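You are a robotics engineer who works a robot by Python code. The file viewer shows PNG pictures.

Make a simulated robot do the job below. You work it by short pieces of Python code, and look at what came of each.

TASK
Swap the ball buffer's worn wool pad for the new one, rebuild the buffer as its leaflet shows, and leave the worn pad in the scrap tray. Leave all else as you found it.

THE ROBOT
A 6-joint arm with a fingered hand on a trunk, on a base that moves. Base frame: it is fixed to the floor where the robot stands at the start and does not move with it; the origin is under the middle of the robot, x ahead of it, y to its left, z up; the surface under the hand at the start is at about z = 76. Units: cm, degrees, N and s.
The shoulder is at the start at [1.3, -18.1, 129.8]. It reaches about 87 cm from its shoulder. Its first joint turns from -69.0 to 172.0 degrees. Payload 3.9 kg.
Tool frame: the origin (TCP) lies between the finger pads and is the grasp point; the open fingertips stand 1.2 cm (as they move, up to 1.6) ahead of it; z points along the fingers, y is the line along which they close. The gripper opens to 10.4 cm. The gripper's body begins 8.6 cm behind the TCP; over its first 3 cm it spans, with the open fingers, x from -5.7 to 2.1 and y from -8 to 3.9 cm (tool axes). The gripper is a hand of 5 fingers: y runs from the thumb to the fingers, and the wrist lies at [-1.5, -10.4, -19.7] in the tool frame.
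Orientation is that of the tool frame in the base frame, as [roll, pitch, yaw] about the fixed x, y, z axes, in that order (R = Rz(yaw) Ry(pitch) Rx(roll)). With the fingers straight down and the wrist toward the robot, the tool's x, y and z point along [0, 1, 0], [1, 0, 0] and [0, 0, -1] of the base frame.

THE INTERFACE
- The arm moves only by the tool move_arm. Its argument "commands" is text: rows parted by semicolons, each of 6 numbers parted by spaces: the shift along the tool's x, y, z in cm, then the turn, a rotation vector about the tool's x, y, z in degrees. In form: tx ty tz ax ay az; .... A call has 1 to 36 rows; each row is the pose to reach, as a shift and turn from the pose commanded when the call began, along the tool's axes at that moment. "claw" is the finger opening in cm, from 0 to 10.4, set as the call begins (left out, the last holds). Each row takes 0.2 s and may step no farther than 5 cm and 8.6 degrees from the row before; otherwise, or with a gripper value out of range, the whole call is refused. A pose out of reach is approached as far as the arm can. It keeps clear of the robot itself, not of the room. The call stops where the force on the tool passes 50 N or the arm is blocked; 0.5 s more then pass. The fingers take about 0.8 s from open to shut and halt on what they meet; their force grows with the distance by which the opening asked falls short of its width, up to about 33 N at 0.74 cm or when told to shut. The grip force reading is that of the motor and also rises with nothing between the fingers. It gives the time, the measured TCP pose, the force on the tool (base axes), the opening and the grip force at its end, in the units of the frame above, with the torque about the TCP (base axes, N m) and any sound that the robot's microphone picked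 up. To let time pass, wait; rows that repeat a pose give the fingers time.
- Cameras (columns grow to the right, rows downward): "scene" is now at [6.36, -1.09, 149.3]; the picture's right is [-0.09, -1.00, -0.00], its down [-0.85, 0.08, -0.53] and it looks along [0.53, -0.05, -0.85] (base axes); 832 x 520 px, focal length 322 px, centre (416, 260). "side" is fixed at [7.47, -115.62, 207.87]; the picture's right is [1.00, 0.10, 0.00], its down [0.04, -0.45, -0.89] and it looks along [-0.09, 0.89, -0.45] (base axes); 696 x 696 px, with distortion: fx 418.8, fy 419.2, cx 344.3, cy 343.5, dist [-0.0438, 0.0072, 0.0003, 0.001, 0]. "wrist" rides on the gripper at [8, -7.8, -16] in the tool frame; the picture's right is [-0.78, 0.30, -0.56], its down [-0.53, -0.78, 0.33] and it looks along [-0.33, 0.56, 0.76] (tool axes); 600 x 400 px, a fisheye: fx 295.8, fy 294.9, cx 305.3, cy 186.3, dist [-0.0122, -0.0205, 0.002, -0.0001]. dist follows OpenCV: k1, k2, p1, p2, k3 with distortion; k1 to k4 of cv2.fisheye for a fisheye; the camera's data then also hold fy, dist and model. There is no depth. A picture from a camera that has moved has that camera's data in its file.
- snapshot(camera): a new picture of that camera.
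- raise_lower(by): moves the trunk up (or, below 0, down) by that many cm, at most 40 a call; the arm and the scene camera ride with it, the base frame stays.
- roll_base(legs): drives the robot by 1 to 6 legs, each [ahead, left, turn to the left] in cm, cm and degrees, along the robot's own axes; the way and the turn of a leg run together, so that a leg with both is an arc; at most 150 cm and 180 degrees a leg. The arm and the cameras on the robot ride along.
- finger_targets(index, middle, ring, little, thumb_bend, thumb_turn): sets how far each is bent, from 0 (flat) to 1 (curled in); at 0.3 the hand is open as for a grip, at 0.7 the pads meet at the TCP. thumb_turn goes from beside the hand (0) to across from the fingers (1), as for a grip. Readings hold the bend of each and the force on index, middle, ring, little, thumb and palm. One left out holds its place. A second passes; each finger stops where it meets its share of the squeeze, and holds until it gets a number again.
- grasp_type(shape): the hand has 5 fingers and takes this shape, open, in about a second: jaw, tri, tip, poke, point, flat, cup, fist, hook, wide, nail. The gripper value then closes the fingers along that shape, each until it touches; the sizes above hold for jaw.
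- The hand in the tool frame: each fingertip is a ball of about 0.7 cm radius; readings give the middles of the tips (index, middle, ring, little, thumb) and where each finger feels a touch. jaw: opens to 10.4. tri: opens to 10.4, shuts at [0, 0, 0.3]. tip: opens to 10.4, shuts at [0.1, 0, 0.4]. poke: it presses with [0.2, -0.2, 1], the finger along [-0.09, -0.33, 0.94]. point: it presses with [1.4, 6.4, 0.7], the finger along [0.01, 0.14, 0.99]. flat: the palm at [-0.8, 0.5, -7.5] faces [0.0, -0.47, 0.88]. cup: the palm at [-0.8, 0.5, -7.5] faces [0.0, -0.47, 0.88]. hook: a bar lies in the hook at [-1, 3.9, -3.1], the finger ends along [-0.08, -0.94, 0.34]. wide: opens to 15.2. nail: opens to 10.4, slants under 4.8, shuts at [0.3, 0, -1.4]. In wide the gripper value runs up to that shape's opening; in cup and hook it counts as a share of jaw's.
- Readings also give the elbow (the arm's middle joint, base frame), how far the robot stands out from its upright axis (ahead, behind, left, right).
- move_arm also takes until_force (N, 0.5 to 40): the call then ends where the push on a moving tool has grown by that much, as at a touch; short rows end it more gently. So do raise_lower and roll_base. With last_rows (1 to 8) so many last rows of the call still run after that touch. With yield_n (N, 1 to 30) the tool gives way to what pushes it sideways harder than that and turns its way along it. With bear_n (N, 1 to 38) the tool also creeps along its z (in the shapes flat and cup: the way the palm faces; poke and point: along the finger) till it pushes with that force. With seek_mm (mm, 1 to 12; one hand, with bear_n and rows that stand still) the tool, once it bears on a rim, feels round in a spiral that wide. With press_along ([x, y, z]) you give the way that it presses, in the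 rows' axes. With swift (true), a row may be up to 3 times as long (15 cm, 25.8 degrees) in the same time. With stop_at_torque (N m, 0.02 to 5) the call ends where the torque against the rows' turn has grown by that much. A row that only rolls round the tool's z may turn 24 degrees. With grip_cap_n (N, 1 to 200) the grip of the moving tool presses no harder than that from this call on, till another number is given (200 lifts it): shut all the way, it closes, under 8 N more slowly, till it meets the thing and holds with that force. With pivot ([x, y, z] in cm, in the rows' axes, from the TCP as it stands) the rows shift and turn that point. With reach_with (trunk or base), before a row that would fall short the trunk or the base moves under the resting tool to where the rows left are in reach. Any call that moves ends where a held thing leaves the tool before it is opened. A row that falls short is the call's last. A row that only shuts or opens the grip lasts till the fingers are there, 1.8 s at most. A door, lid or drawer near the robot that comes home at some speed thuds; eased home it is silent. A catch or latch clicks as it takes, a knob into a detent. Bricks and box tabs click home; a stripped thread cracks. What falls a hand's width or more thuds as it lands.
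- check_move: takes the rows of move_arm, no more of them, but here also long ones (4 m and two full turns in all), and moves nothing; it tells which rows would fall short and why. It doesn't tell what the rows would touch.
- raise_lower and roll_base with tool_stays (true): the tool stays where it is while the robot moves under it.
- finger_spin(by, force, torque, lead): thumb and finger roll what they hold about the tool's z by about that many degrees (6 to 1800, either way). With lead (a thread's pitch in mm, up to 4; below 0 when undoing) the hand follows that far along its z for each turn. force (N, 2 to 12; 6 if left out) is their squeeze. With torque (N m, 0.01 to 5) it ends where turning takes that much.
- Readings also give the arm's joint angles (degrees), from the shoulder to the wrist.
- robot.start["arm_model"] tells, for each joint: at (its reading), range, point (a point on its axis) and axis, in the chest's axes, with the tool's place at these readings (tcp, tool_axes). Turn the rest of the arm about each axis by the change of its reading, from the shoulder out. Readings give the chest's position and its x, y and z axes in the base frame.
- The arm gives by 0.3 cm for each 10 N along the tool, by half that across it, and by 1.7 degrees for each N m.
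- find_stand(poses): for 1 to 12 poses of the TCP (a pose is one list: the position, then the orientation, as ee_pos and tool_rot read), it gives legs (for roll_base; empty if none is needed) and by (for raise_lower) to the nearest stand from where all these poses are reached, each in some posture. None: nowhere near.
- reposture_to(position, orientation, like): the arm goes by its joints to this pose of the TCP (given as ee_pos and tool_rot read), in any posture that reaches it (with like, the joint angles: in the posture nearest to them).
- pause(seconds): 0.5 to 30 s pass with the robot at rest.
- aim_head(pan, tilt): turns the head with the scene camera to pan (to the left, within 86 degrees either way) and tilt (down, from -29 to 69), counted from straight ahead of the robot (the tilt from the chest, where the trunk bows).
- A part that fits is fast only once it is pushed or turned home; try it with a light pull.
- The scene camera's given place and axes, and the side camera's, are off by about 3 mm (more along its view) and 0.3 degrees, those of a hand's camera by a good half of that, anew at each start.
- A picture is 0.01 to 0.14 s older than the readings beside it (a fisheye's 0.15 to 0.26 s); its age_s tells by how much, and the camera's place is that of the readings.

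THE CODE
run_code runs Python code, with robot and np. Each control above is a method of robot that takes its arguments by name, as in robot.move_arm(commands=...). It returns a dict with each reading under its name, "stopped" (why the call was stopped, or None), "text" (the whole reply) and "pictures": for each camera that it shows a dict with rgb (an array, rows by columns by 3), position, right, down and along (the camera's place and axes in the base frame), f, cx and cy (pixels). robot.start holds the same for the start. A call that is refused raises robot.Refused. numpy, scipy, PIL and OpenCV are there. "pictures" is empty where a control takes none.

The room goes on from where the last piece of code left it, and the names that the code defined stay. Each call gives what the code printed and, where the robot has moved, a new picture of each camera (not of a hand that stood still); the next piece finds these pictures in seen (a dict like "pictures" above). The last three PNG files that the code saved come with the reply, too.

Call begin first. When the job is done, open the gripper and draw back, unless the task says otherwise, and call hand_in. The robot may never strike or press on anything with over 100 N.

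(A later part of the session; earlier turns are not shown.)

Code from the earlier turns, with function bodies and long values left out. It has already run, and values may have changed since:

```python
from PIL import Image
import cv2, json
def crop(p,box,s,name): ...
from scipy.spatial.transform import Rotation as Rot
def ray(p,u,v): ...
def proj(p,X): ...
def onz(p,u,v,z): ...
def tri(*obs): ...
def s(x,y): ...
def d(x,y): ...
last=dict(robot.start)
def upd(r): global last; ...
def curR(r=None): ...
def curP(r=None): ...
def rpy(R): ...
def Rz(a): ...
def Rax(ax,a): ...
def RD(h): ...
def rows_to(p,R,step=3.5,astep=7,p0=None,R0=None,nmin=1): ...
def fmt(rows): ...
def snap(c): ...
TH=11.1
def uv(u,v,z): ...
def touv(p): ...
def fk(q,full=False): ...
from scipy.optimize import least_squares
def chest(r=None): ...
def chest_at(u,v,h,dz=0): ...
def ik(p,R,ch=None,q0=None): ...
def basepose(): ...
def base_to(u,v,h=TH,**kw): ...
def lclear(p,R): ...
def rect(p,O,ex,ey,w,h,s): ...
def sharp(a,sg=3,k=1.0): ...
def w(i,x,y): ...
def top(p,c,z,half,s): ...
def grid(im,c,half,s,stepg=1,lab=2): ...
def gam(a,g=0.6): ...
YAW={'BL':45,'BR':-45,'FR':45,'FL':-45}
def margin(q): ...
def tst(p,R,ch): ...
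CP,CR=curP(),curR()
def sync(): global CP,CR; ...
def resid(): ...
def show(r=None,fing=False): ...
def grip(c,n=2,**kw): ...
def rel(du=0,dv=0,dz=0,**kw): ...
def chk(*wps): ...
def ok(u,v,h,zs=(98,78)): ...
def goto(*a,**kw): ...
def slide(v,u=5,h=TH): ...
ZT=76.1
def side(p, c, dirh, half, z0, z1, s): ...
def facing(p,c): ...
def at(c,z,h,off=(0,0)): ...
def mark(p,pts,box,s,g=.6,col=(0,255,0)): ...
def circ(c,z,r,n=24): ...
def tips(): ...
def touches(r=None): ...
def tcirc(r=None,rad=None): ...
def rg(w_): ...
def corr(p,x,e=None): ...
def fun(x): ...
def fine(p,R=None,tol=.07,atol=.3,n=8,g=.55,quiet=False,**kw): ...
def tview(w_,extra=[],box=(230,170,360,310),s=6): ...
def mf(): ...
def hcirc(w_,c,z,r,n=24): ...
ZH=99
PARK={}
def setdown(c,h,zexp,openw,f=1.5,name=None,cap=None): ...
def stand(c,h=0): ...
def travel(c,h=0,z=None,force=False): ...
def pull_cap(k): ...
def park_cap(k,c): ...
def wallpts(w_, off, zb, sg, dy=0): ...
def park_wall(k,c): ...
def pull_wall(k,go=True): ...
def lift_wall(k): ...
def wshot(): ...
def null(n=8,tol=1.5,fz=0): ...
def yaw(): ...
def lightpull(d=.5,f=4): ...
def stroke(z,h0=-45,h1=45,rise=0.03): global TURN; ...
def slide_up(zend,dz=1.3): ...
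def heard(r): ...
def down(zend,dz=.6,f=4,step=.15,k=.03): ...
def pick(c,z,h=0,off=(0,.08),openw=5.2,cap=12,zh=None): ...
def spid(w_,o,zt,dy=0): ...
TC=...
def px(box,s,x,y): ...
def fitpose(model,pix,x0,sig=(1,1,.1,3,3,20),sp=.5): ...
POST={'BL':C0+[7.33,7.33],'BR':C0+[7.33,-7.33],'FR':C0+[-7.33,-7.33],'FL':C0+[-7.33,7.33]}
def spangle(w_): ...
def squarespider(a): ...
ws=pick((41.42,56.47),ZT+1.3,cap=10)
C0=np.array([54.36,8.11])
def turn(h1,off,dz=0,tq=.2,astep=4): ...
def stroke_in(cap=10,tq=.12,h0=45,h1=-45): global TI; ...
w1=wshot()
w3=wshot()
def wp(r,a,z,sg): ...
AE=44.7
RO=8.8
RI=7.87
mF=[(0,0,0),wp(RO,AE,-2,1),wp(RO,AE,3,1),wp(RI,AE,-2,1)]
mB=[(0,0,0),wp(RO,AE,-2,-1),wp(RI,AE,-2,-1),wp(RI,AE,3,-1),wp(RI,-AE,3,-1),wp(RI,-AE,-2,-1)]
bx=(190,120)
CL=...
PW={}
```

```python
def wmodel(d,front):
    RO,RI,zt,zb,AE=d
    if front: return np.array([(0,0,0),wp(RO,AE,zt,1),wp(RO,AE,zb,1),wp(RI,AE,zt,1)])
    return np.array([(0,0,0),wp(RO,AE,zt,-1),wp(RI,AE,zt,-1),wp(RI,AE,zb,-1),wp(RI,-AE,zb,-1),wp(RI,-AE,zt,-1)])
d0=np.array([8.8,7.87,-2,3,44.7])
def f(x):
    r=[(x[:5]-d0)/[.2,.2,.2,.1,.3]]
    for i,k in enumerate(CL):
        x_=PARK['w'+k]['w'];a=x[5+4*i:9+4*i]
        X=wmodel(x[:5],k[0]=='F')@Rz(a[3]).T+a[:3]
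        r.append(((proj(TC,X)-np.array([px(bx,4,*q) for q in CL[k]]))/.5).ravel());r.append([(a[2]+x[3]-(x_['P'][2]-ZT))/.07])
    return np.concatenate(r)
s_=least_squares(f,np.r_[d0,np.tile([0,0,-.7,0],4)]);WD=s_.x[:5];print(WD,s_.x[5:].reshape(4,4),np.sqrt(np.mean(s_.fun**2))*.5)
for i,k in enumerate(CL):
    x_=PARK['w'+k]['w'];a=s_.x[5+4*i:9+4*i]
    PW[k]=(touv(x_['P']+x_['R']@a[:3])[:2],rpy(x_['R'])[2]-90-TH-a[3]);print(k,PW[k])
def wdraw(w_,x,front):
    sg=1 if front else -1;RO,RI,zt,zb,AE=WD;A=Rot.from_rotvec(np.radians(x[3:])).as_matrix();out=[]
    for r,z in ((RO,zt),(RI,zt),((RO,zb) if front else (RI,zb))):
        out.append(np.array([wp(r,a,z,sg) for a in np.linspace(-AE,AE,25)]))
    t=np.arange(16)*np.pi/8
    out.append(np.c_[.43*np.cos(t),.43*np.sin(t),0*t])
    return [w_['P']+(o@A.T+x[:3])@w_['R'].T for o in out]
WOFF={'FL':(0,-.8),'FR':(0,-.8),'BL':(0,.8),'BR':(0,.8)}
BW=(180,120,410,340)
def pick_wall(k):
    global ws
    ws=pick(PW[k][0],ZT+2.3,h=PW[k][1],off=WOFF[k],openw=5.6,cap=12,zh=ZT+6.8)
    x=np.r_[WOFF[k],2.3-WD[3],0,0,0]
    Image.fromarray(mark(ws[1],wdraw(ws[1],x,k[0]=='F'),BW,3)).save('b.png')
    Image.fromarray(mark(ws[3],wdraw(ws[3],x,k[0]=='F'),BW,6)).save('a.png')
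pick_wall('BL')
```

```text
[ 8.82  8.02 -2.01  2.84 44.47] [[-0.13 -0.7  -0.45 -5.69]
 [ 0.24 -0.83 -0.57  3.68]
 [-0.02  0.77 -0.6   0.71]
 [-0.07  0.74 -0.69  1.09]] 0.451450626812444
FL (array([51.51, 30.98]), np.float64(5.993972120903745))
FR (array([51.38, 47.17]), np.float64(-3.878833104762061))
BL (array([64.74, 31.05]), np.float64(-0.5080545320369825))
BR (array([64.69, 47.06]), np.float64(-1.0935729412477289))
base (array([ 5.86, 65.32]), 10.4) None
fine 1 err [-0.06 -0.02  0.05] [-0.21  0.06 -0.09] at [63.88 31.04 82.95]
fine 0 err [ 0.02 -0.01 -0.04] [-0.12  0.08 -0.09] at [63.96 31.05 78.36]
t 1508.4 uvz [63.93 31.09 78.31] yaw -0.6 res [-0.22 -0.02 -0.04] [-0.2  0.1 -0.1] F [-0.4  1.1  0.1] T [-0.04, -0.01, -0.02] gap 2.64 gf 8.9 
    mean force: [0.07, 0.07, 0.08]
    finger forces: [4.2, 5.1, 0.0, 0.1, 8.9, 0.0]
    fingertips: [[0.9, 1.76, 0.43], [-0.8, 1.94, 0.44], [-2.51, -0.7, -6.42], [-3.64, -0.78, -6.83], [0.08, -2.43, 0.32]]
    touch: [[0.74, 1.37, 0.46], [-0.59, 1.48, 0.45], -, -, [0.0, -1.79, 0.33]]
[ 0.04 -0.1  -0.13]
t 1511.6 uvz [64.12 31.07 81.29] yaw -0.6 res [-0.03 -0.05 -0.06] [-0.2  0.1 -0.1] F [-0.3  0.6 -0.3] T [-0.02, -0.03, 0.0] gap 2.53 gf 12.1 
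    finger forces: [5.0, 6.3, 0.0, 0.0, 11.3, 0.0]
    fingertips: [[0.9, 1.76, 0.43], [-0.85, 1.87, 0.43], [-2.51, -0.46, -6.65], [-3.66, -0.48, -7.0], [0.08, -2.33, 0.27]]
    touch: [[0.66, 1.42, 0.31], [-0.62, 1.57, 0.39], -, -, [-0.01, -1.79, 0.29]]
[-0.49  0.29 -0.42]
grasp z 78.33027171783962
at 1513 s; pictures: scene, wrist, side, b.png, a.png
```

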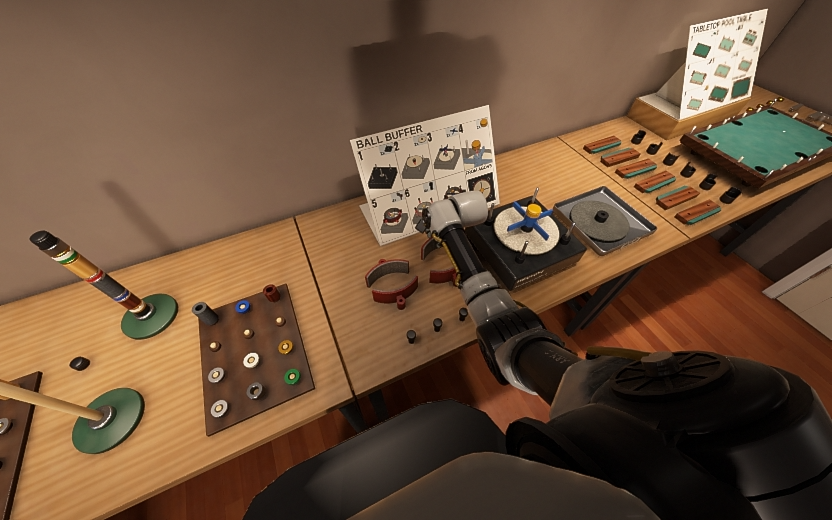

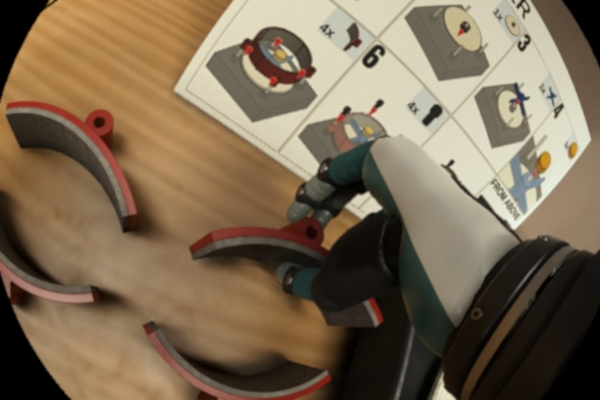

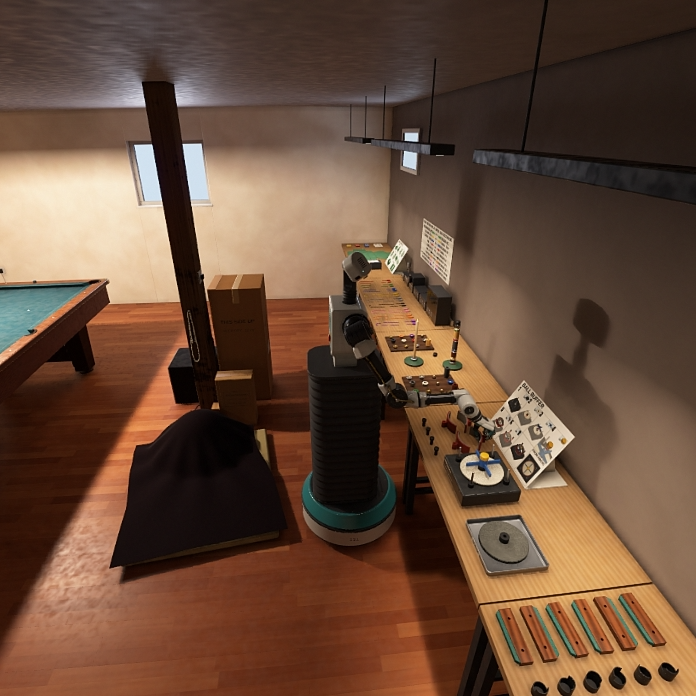

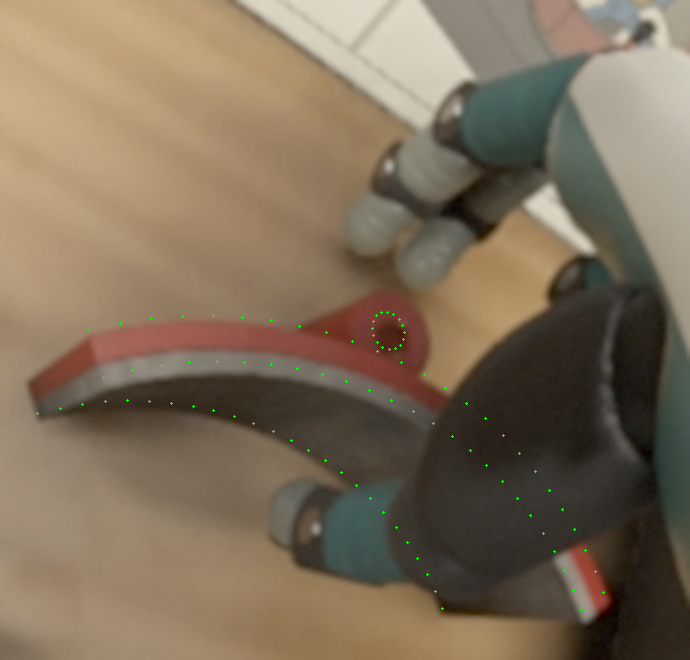

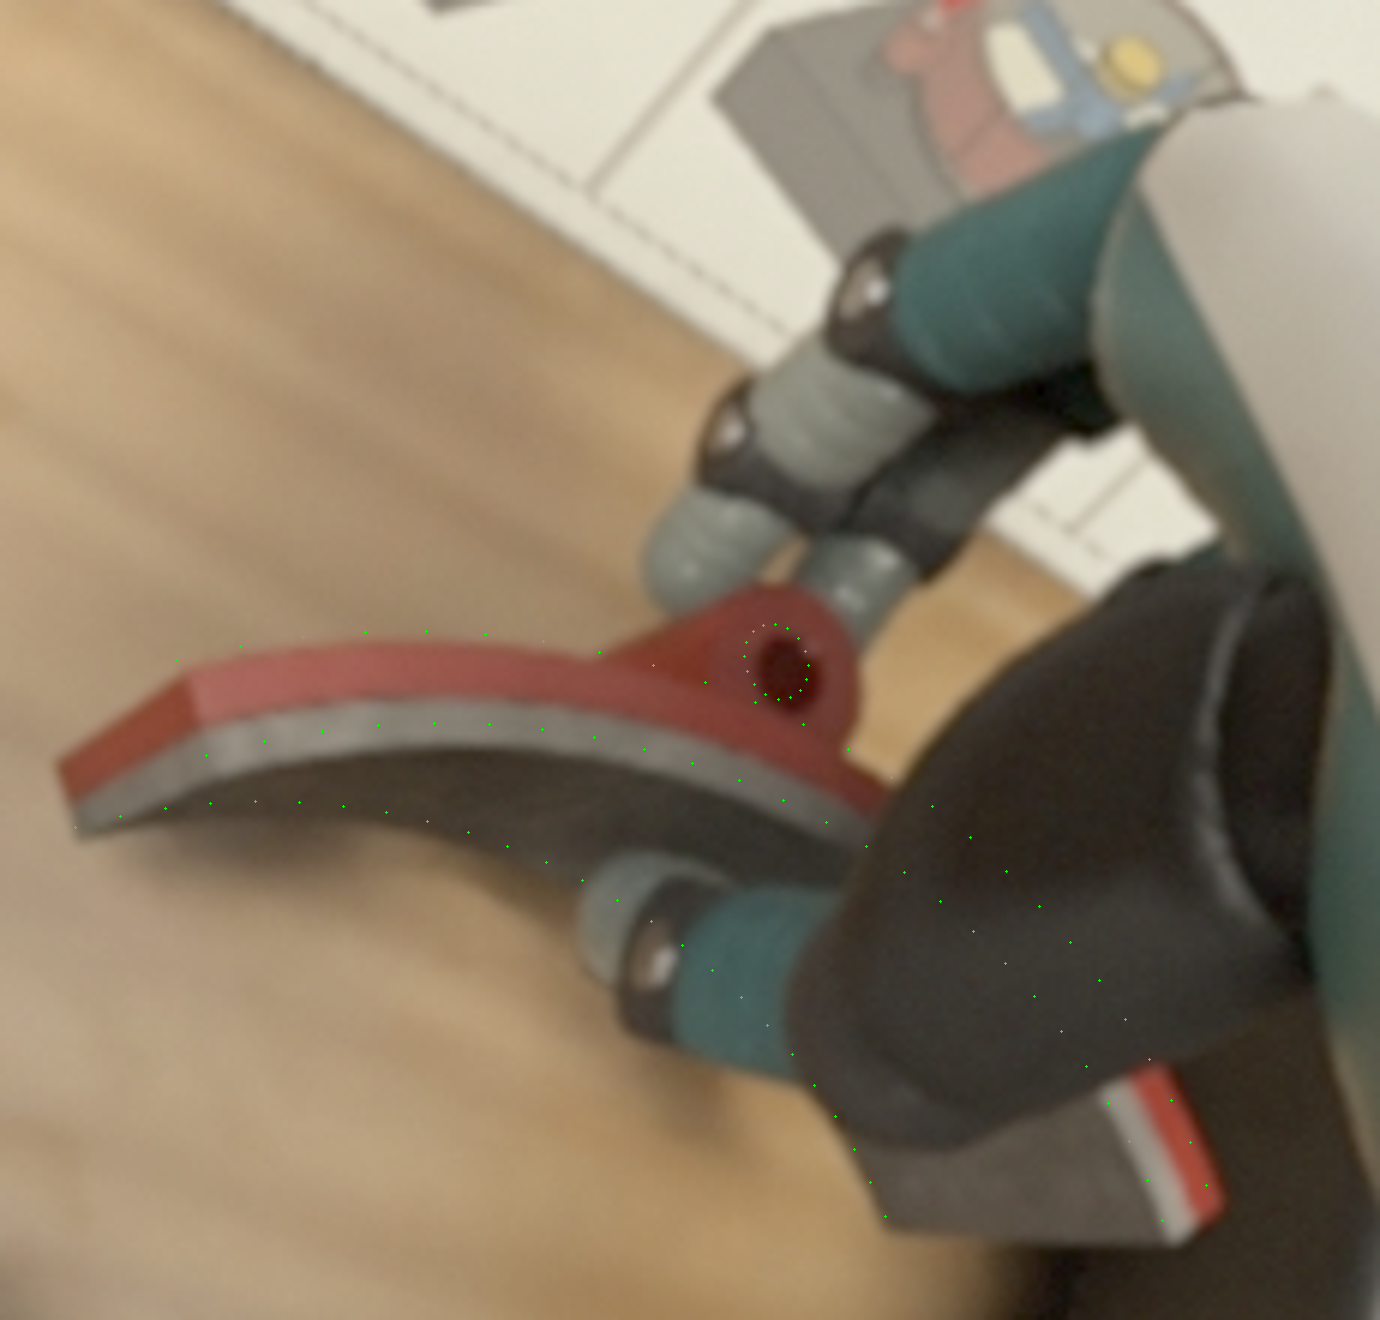

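```python
def wfit(k,clicks,zg):
    front=k[0]=='F';pix=np.array([px(BW,6,*q) for q in clicks])
    def f(x):
        X=wmodel(x[6:],front)@Rot.from_rotvec(np.radians(x[3:6])).as_matrix().T+x[:3]
        return np.r_[((proj(TC,X)-pix)/.5).ravel(),(x[6:]-d0)/[.05,.07,.07,.05,.2],(x[2]+x[9]-(zg-ZT))/.07,x[3:5]/1.]
    s_=least_squares(f,np.r_[WOFF[k],-.7,0,0,0,d0]);print('pose',s_.x[:6],'dims',s_.x[6:],'sd',np.sqrt(np.diag(np.linalg.inv(s_.jac.T@s_.jac)))[:6],'res',(s_.fun[:2*len(pix)]*.5).round(1));return s_.x[:6]
WD=d0
xw=wfit('BL',[(787,675),(184,674),(213,772),(78,838),(888,1228),(1172,1243)],78.33)
def wall_hover(k,xw,dyaw=0):
    global oW,hW
    rel(dz=90-CP[2],quiet=True)
    A=Rot.from_rotvec(np.radians(xw[3:])).as_matrix()
    ob=xw[:3]+A@[0,0,3];oW=ob[:2];hW=YAW[k]+xw[5]+dyaw
    t=touv(CP);goto(uv(t[0],t[1],ZH),quiet=True)
    travel(POST[k],hW)
    fine(*at(POST[k],90.3+ob[2]+.6,hW,oW),tol=.06)
    w1=wshot();print('lug bottom',touv(w1['P']+w1['R']@ob),'post',POST[k],'zb',ob[2])
    Image.fromarray(mark(w1,wdraw(w1,xw,k[0]=='F')+[circ(POST[k],84.85,1.1,16),circ(C0,89.85,8.8,90)],(150,110,410,370),5)).save('a.png')
    return ob
C0=np.array([54.35,8.09]);POST={'BL':C0+[7.33,7.33],'BR':C0+[7.33,-7.33],'FR':C0+[-7.33,-7.33],'FL':C0+[-7.33,7.33]}
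ob=wall_hover('BL',xw)
```

```text
pose [-0.12  0.67 -0.71 -0.48 -0.01  0.46] dims [ 8.81  8.   -2.03  2.96 44.63] sd [0.03 0.03 0.06 0.35 0.34 0.18] res [ 0.5 -0.4 -0.2  0.1  0.   0.   0.1  0.1 -0.4  0.5 -0.  -0.3]
base (array([ 6.3, 41. ]), 10.5) None
fine 7 err [-0.13  0.07  0.17] [0.25 0.56 0.44] at [60.98 15.08 93.36]
lug bottom [61.5  15.4  91.01] post [61.68 15.42] zb 2.2919972237839077
at 1526 s; pictures: scene, wrist, side, a.png
```

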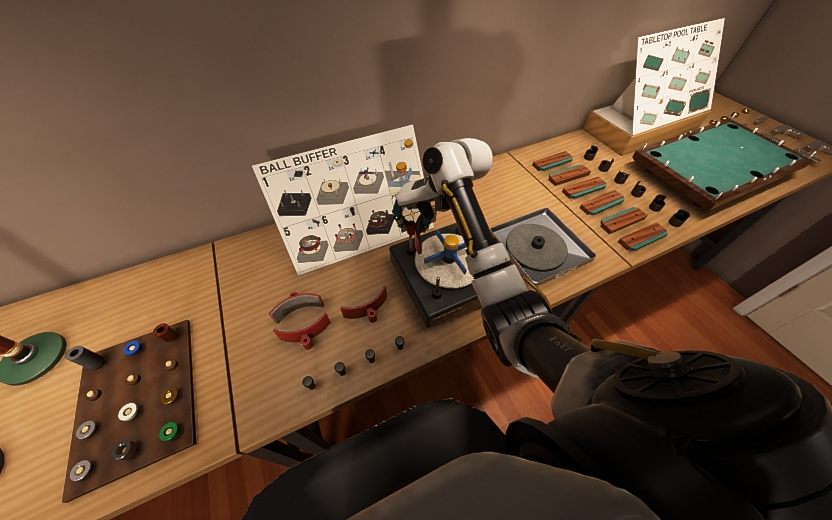

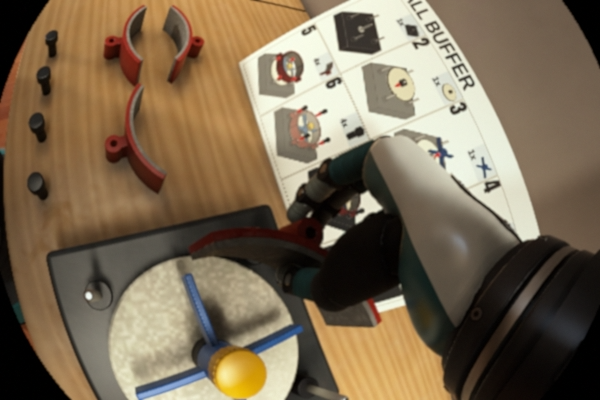

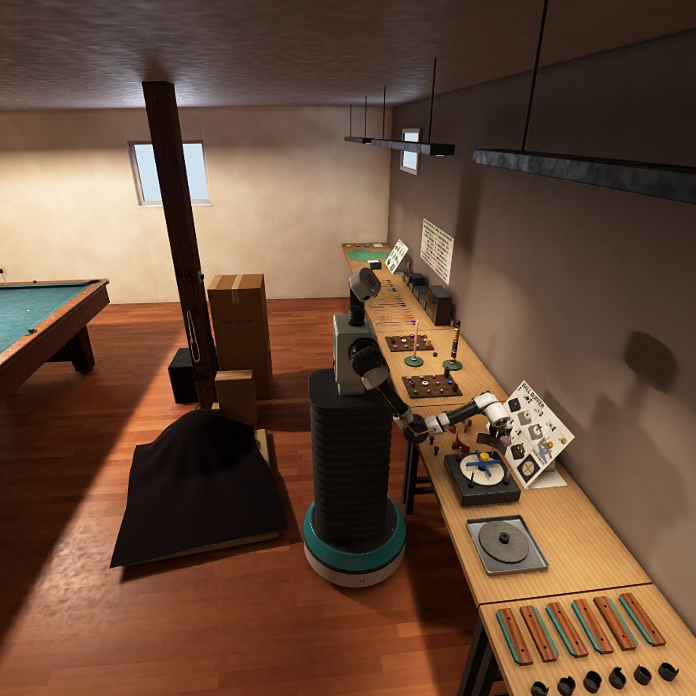

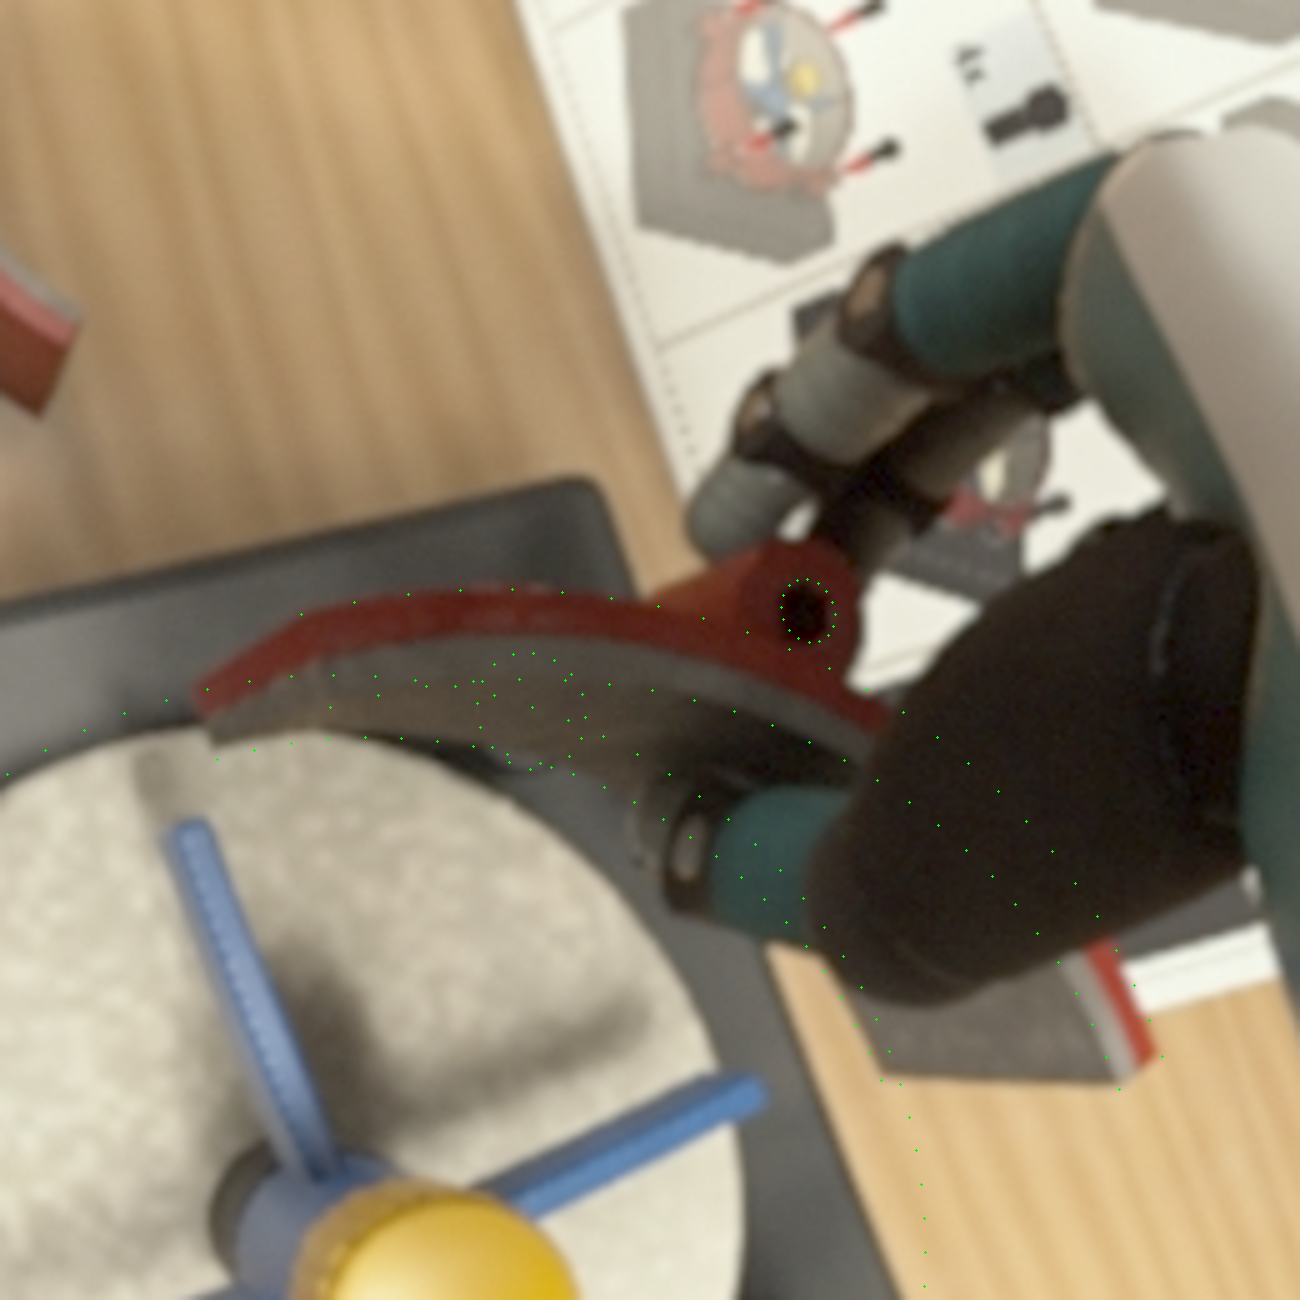

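```python
def engage(c,ob,ztop=90.3,depth=.9,f=3):
    """lower the point ob (tool frame) onto the post at c, steering sideways; True if it went in"""
    for i in range(16):
        b=touv(curP()+curR()@ob)
        if b[2]<ztop-depth: return True
        e=np.array(c)-b[:2]
        if b[2]<ztop-.45: e=e*0
        r=rel(du=.5*e[0],dv=.5*e[1],dz=-.2,step=.1,until_force=f,quiet=True);st=r['stopped'];F=mf()
        print(touv(curP()+curR()@ob),F,'STOP' if st else '',heard(r) or '')
        if st or F[2]>2.5: 
            if touv(curP()+curR()@ob)[2]>ztop-depth: return False
        if np.hypot(*F[:2])>1.0: rel(du=np.clip(F[0]*.03,-.15,.15),dv=np.clip(F[1]*.03,-.15,.15),quiet=True)
    return False
ob=ob+[.05,0,0]
okk=engage(POST['BL'],ob);print(okk)
if okk:
    down(86.6,dz=1.0,f=5,step=.2)
    w1=wshot();print(touv(w1['P']+w1['R']@ob),yaw())
    Image.fromarray(mark(w1,[circ(POST['BL'],87.85,1.1,16),circ(C0,89.85,8.8,120)],(150,110,410,370),5)).save('a.png')
```

```text
[61.52 15.57 90.89] [ 0.24  0.05 -0.51]  
[61.6  15.32 90.66] [ 0.17  0.28 -0.26]  
[61.81 15.4  90.61] [-0.15 -0.34 -0.76]  
[61.7  15.41 90.21] [ 0.17 -0.07 -0.54]  
[61.65 15.41 90.22] [ 0.6   0.42 -0.42]  
[61.68 15.45 89.87] [ 0.18  1.5  -0.01]  
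[61.61 15.54 89.67] [ 0.86  0.88 -0.51]  
[61.73 15.47 89.46] [1.37 1.65 0.29]  
[61.7  15.61 89.17] [ 0.51  0.68 -0.46]  
True
[61.3  15.14 90.43] [-0.32  0.19 -0.59] [0.03 0.   0.02]  
[61.09 15.09 89.61] [ 0.27  0.99 -0.41] [ 0.01 -0.01  0.03]  
[61.24 15.09 88.5 ] [-0.7   1.93 -0.02] [0.   0.02 0.02]  
[61.21 15.14 87.57] [-0.03 -0.11 -0.69] [ 0.   -0.04  0.  ]  
[61.34 15.15 87.04] [-0.78  0.33  0.57] [ 0.03  0.01 -0.02] STOP 
[61.82 15.55 84.7 ] 45.9
at 1552 s; pictures: scene, wrist, side, a.png
```

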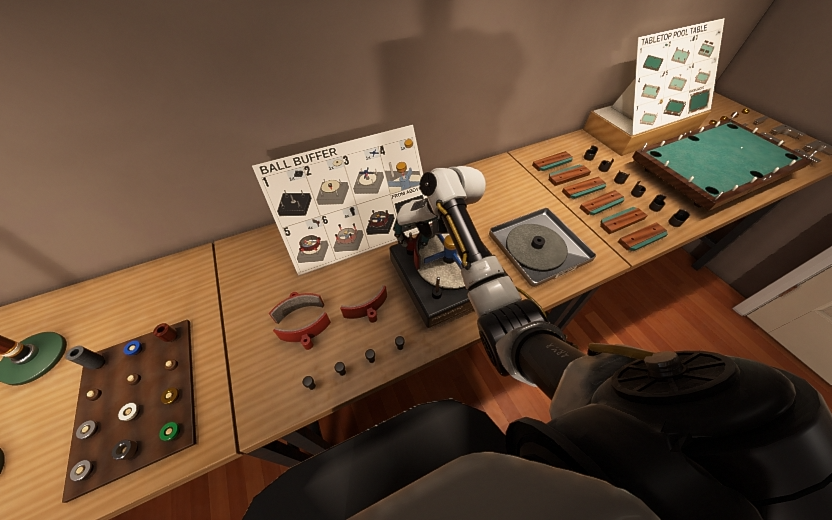

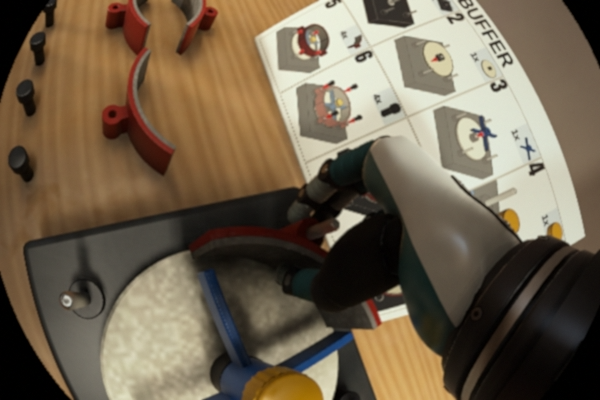

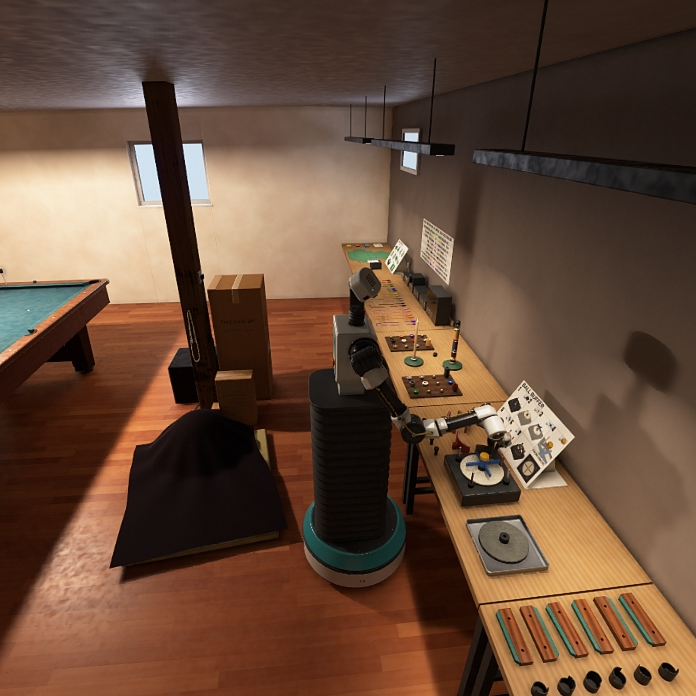

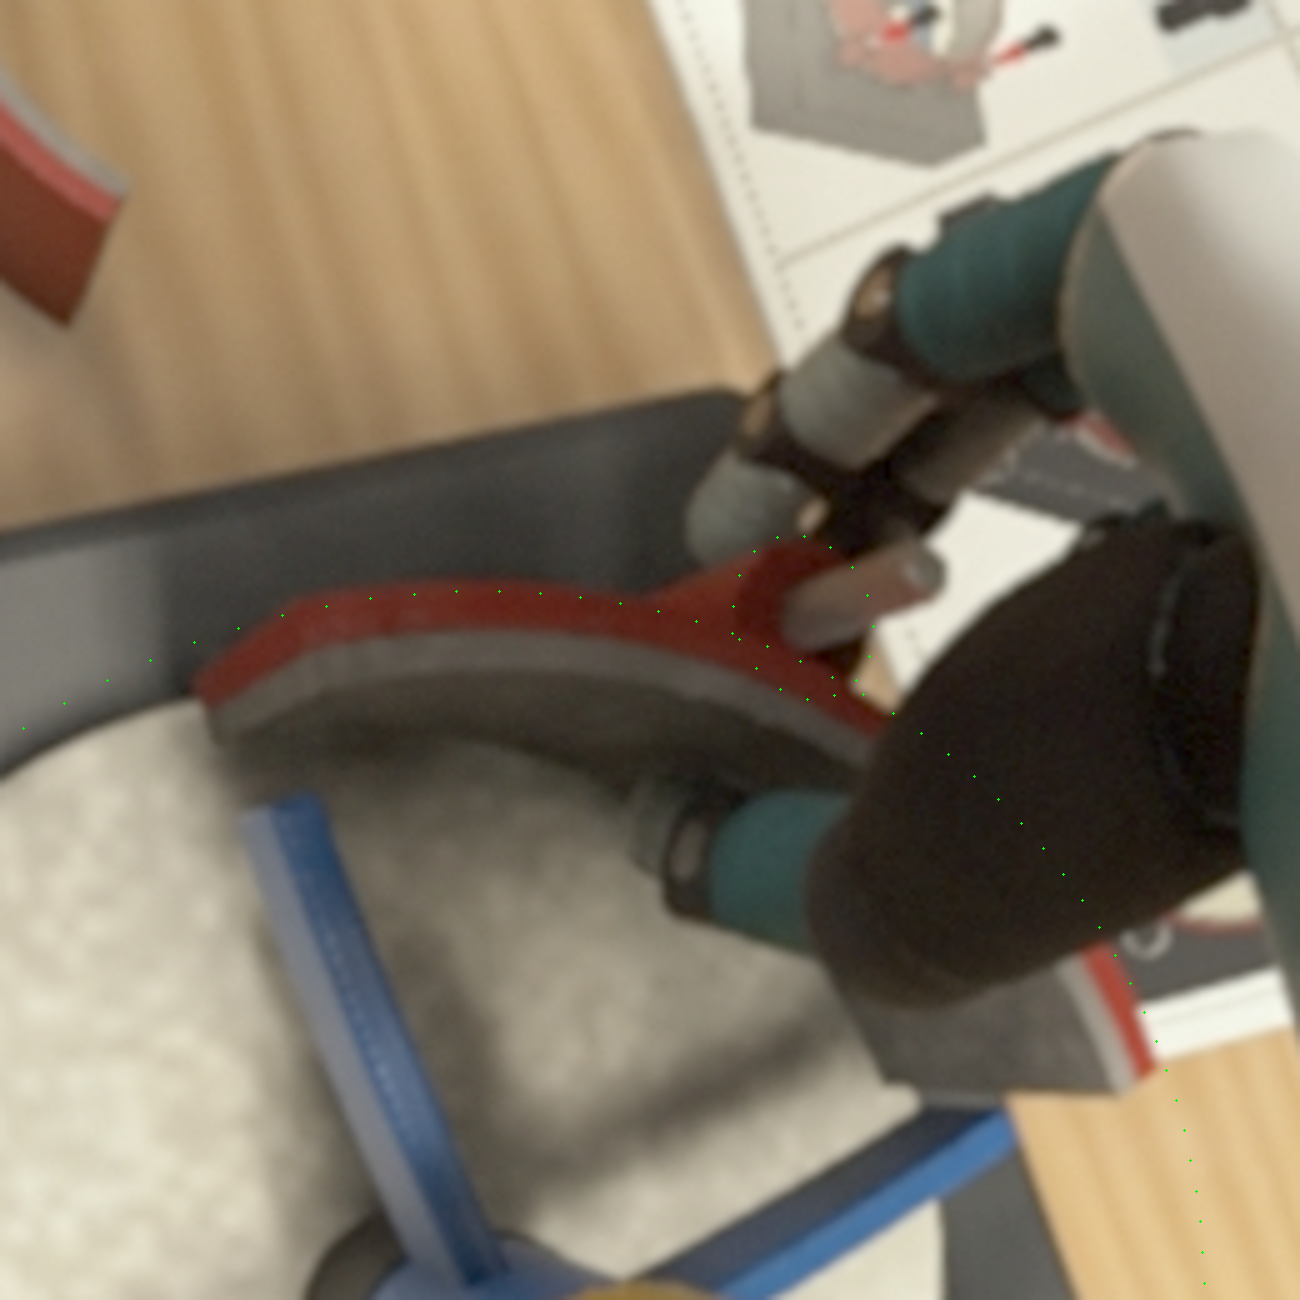

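```python
show()
```

```text
t 1551.9 uvz [61.34 15.14 87.04] yaw 45.9 res [-0.   -0.01  0.  ] [0. 0. 0.] F [-0.   0.3  0.4] T [0.0, 0.0, 0.0] gap 2.58 gf 12.1 
    mean force: [-0.31, 0.56, 0.86]
    touch: [[0.58, 1.32, 0.38], [-0.75, 1.4, 0.42], -, -, [-0.02, -1.83, 0.29]]
at 1552 s; pictures: none, as the robot has not moved
```

```python
print(oW,hW,yaw())
r=turn(yaw()-1.3,oW,astep=1);show()
print(mf())
w=wshot()
Image.fromarray(mark(w,[circ(C0,89.85,8.8,120),circ(C0,89.85,7.87,120)],(100,60,500,400),3)).save('a.png')
```

```text
[-0.12  0.69] 45.45584996333608 45.9
t 1552.7 uvz [61.32 15.17 87.03] yaw 44.5 res [-0.02  0.   -0.01] [ 0.1 -0.4 -0.1] F [-0.1  0.4  1.4] T [-0.03, 0.01, -0.01] gap 2.57 gf 12.1 
    touch: [[0.65, 1.3, 0.37], [-0.69, 1.43, 0.34], -, -, [-0.06, -1.92, 0.37]]
[-0.42  0.71  1.29]
at 1554 s; pictures: scene, wrist, side, a.png
```

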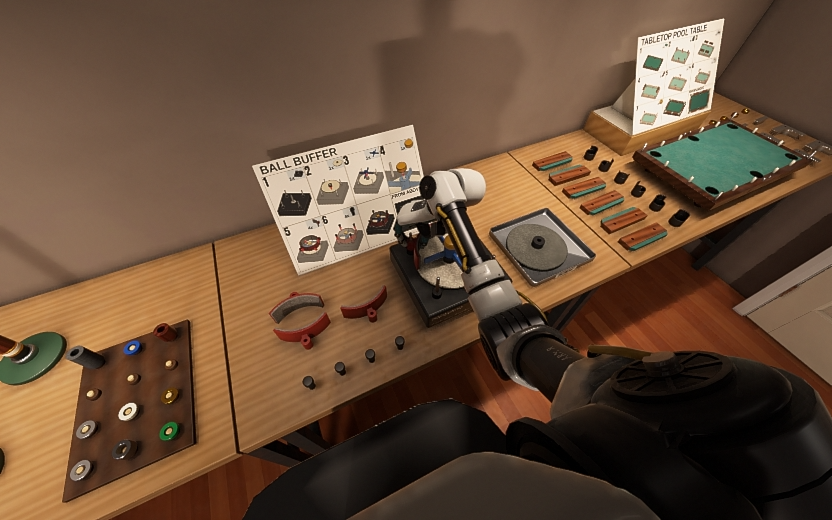

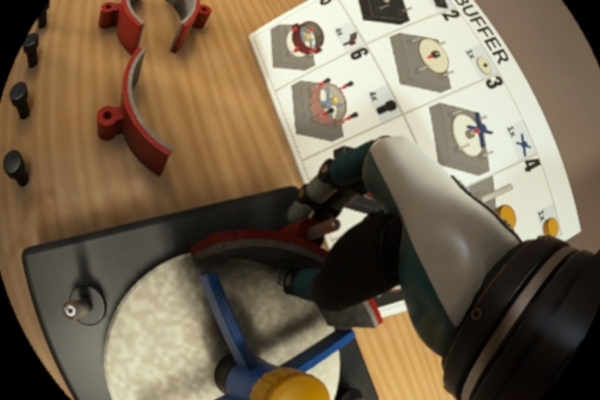

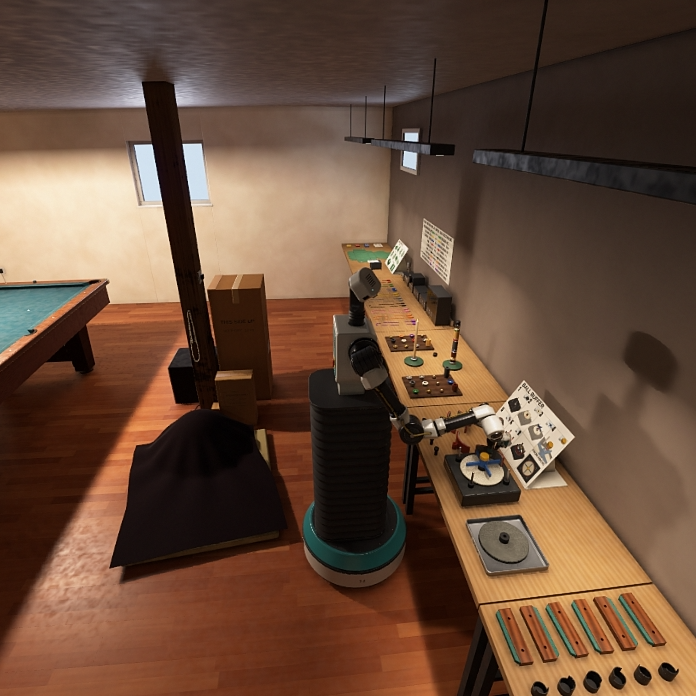

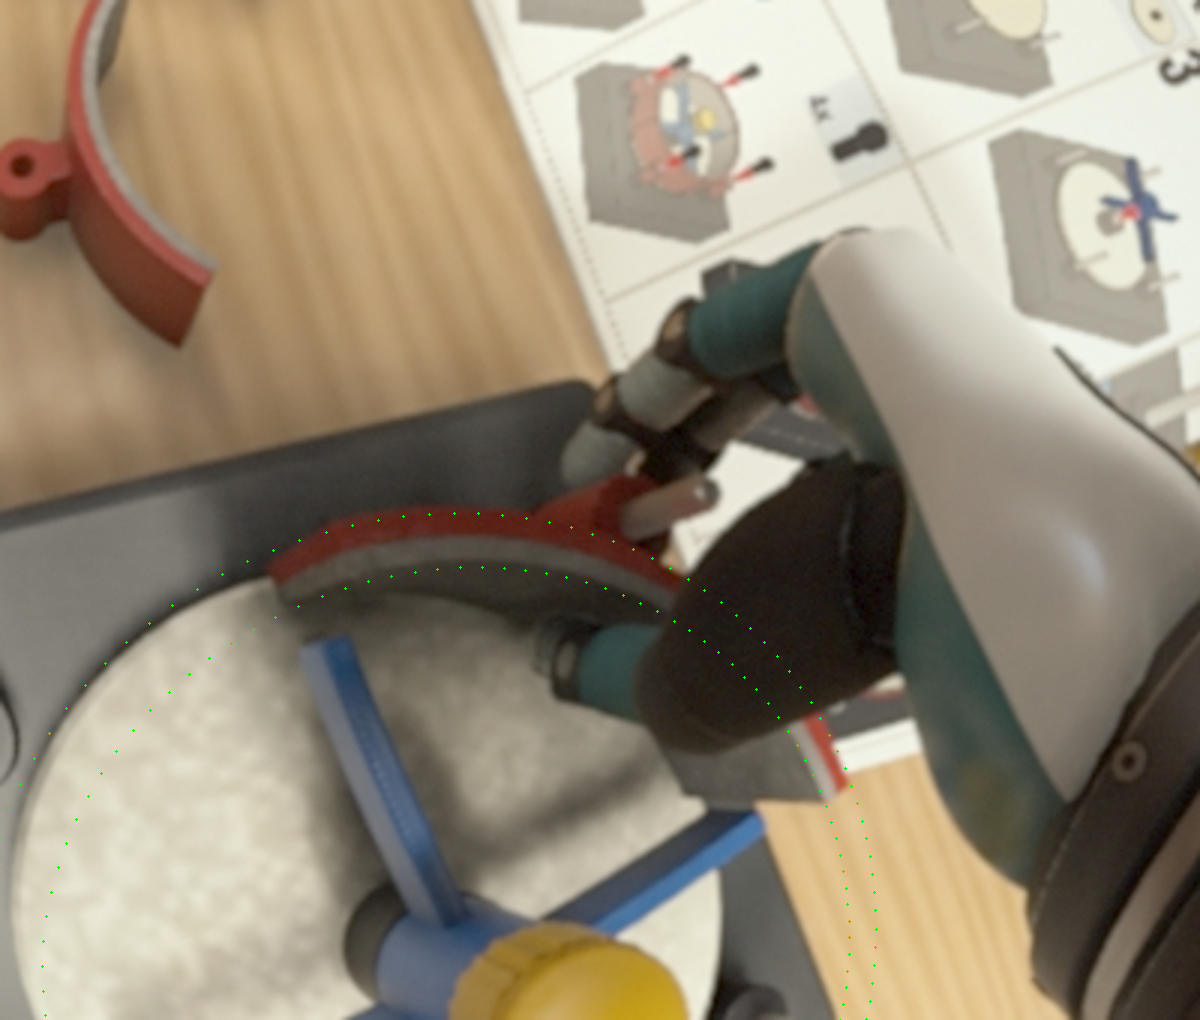

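```python
null()
grip(5.6,n=5);show()
r=goto(CP+[0,0,94-CP[2]],step=.6,until_force=4,quiet=True);show()
rel(dz=ZH-CP[2],quiet=True)
goto(*at(np.array(C0)+[7,-8],98,0),quiet=True)
w=wshot()
im=top(w,C0,89.85,11,45)
im=gam(im)
cv2.circle(im,(495,495),int(8.8*45),(0,255,0),1);cv2.circle(im,(495,495),int(7.87*45),(0,255,0),1)
Image.fromarray(grid(im,C0,11,45)).save('a.png')
```

```text
t 1558.3 uvz [61.35 15.16 87.06] yaw 44.3 res [ 0.02 -0.02 -0.08] [-0.1 -0.4 -0.3] F [-0.8  0.4 -0.6] T [0.01, 0.02, 0.02] gap 5.6 gf 0.1 
    mean force: [-0.11, 0.06, 0.23]
    finger forces: [0.0, 0.0, 0.0, 0.0, 0.1, 0.0]
    fingertips: [[0.87, 3.53, 0.45], [-0.86, 3.56, 0.45], [-2.53, -0.71, -5.46], [-3.55, -0.81, -6.22], [0.01, -3.59, 0.29]]
t 1558.3 uvz [61.35 15.16 87.06] yaw 44.3 res [ 0.02 -0.02 -0.08] [-0.1 -0.4 -0.3] F [-0.8  0.4 -0.6] T [0.01, 0.02, 0.02] gap 5.6 gf 0.1 
    mean force: [-0.11, 0.06, 0.23]
t 1561.5 uvz [61.16 15.28 94.07] yaw 44.3 res [-0.17  0.1   0.07] [-0.1 -0.4 -0.3] F [-0.2 -0.6  0.4] T [0.02, 0.0, 0.0] gap 5.6 gf 0.0
at 1565 s; pictures: scene, wrist, side, a.png
```

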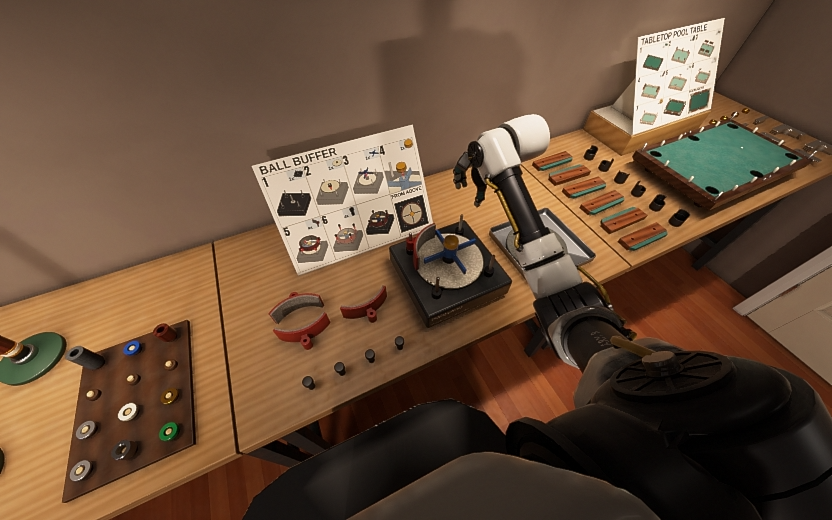

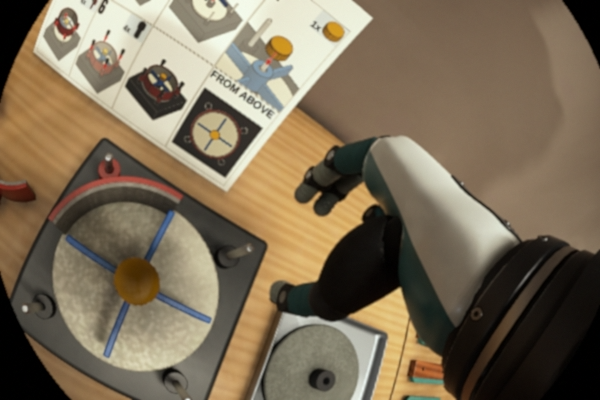

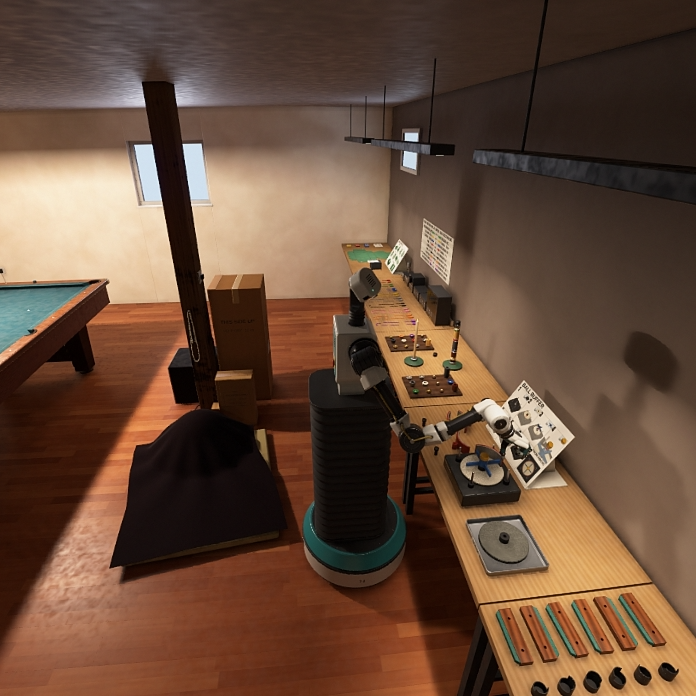

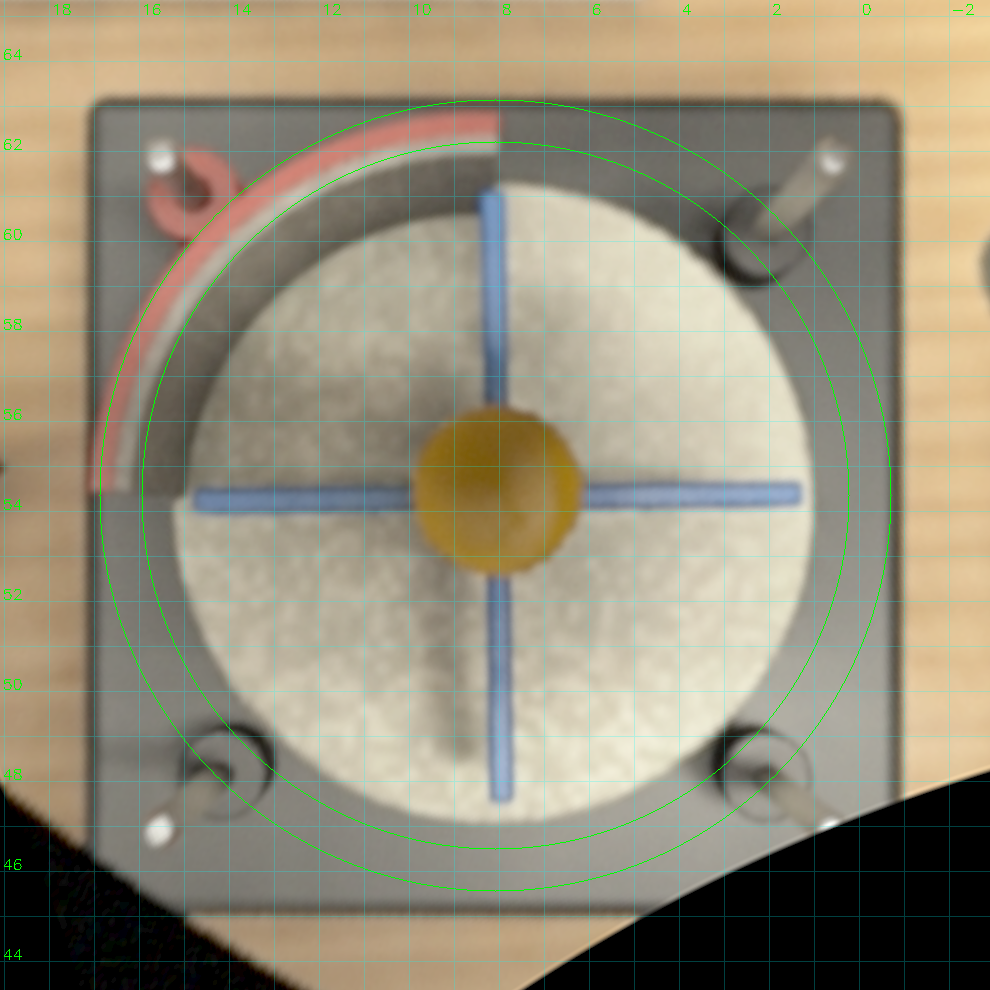

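```python
def ringview(name='a.png',c=None,pose=None):
    if pose is not None: goto(*pose,quiet=True)
    w=wshot()
    im=gam(top(w,C0,89.85,11,45))
    cv2.circle(im,(495,495),int(8.8*45),(0,255,0),1);cv2.circle(im,(495,495),int(7.87*45),(0,255,0),1)
    Image.fromarray(grid(im,C0,11,45)).save(name)
    return w
goto(*at(POST['BL'],98,44.3,oW),quiet=True)
fine(*at(POST['BL'],92.5,44.3,oW),tol=.1)
r=goto(CP+[0,0,87.1-CP[2]],step=.5,until_force=3,quiet=True);show()
fine(*at(POST['BL'],87.1,44.3,oW),tol=.07)
w=ringview('a.png')
grip(0,n=12,grip_cap_n=5);show();print(mf())
w=ringview('b.png')
```

```text
fine 2 err [-0.03  0.05  0.04] [-0.06 -0.08 -0.2 ] at [61.07 15.07 92.54]
t 1571.4 uvz [61.18 14.93 87.2 ] yaw 44.1 res [-0.08 -0.03  0.1 ] [-0.  -0.4 -0.3] F [ 0.2 -0.4 -0.1] T [-0.03, 0.01, 0.0] gap 5.6 gf 0.1 
fine 2 err [ 0.01 -0.05  0.05] [-0.11 -0.16 -0.2 ] at [61.12 14.97 87.15]
t 1576.8 uvz [61.16 15.02 87.14] yaw 44.1 res [-0.1   0.05  0.08] [-0.2 -0.6 -0.5] F [-0.5  0.4  0.7] T [0.02, -0.05, 0.0] gap 2.77 gf 4.9 
    mean force: [0.16, 0.13, 0.12]
    finger forces: [2.1, 3.3, 0.0, 0.0, 5.0, 0.0]
    fingertips: [[0.8, 2.04, 0.42], [-0.96, 1.98, 0.4], [-2.53, -0.5, -6.42], [-3.75, -0.5, -6.91], [0.0, -2.28, 0.23]]
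    touch: [[0.62, 1.45, 0.38], [-0.73, 1.53, 0.4], -, -, [0.05, -1.88, 0.31]]
t 1576.8 uvz [61.16 15.02 87.14] yaw 44.1 res [-0.1   0.05  0.08] [-0.2 -0.6 -0.5] F [-0.5  0.4  0.7] T [0.02, -0.05, 0.0] gap 2.77 gf 4.9 
    mean force: [0.16, 0.13, 0.12]
    touch: [[0.62, 1.45, 0.38], [-0.73, 1.53, 0.4], -, -, [0.05, -1.88, 0.31]]
[ 0.15 -0.01  0.1 ]
at 1578 s; pictures: scene, wrist, side, a.png, b.png
```

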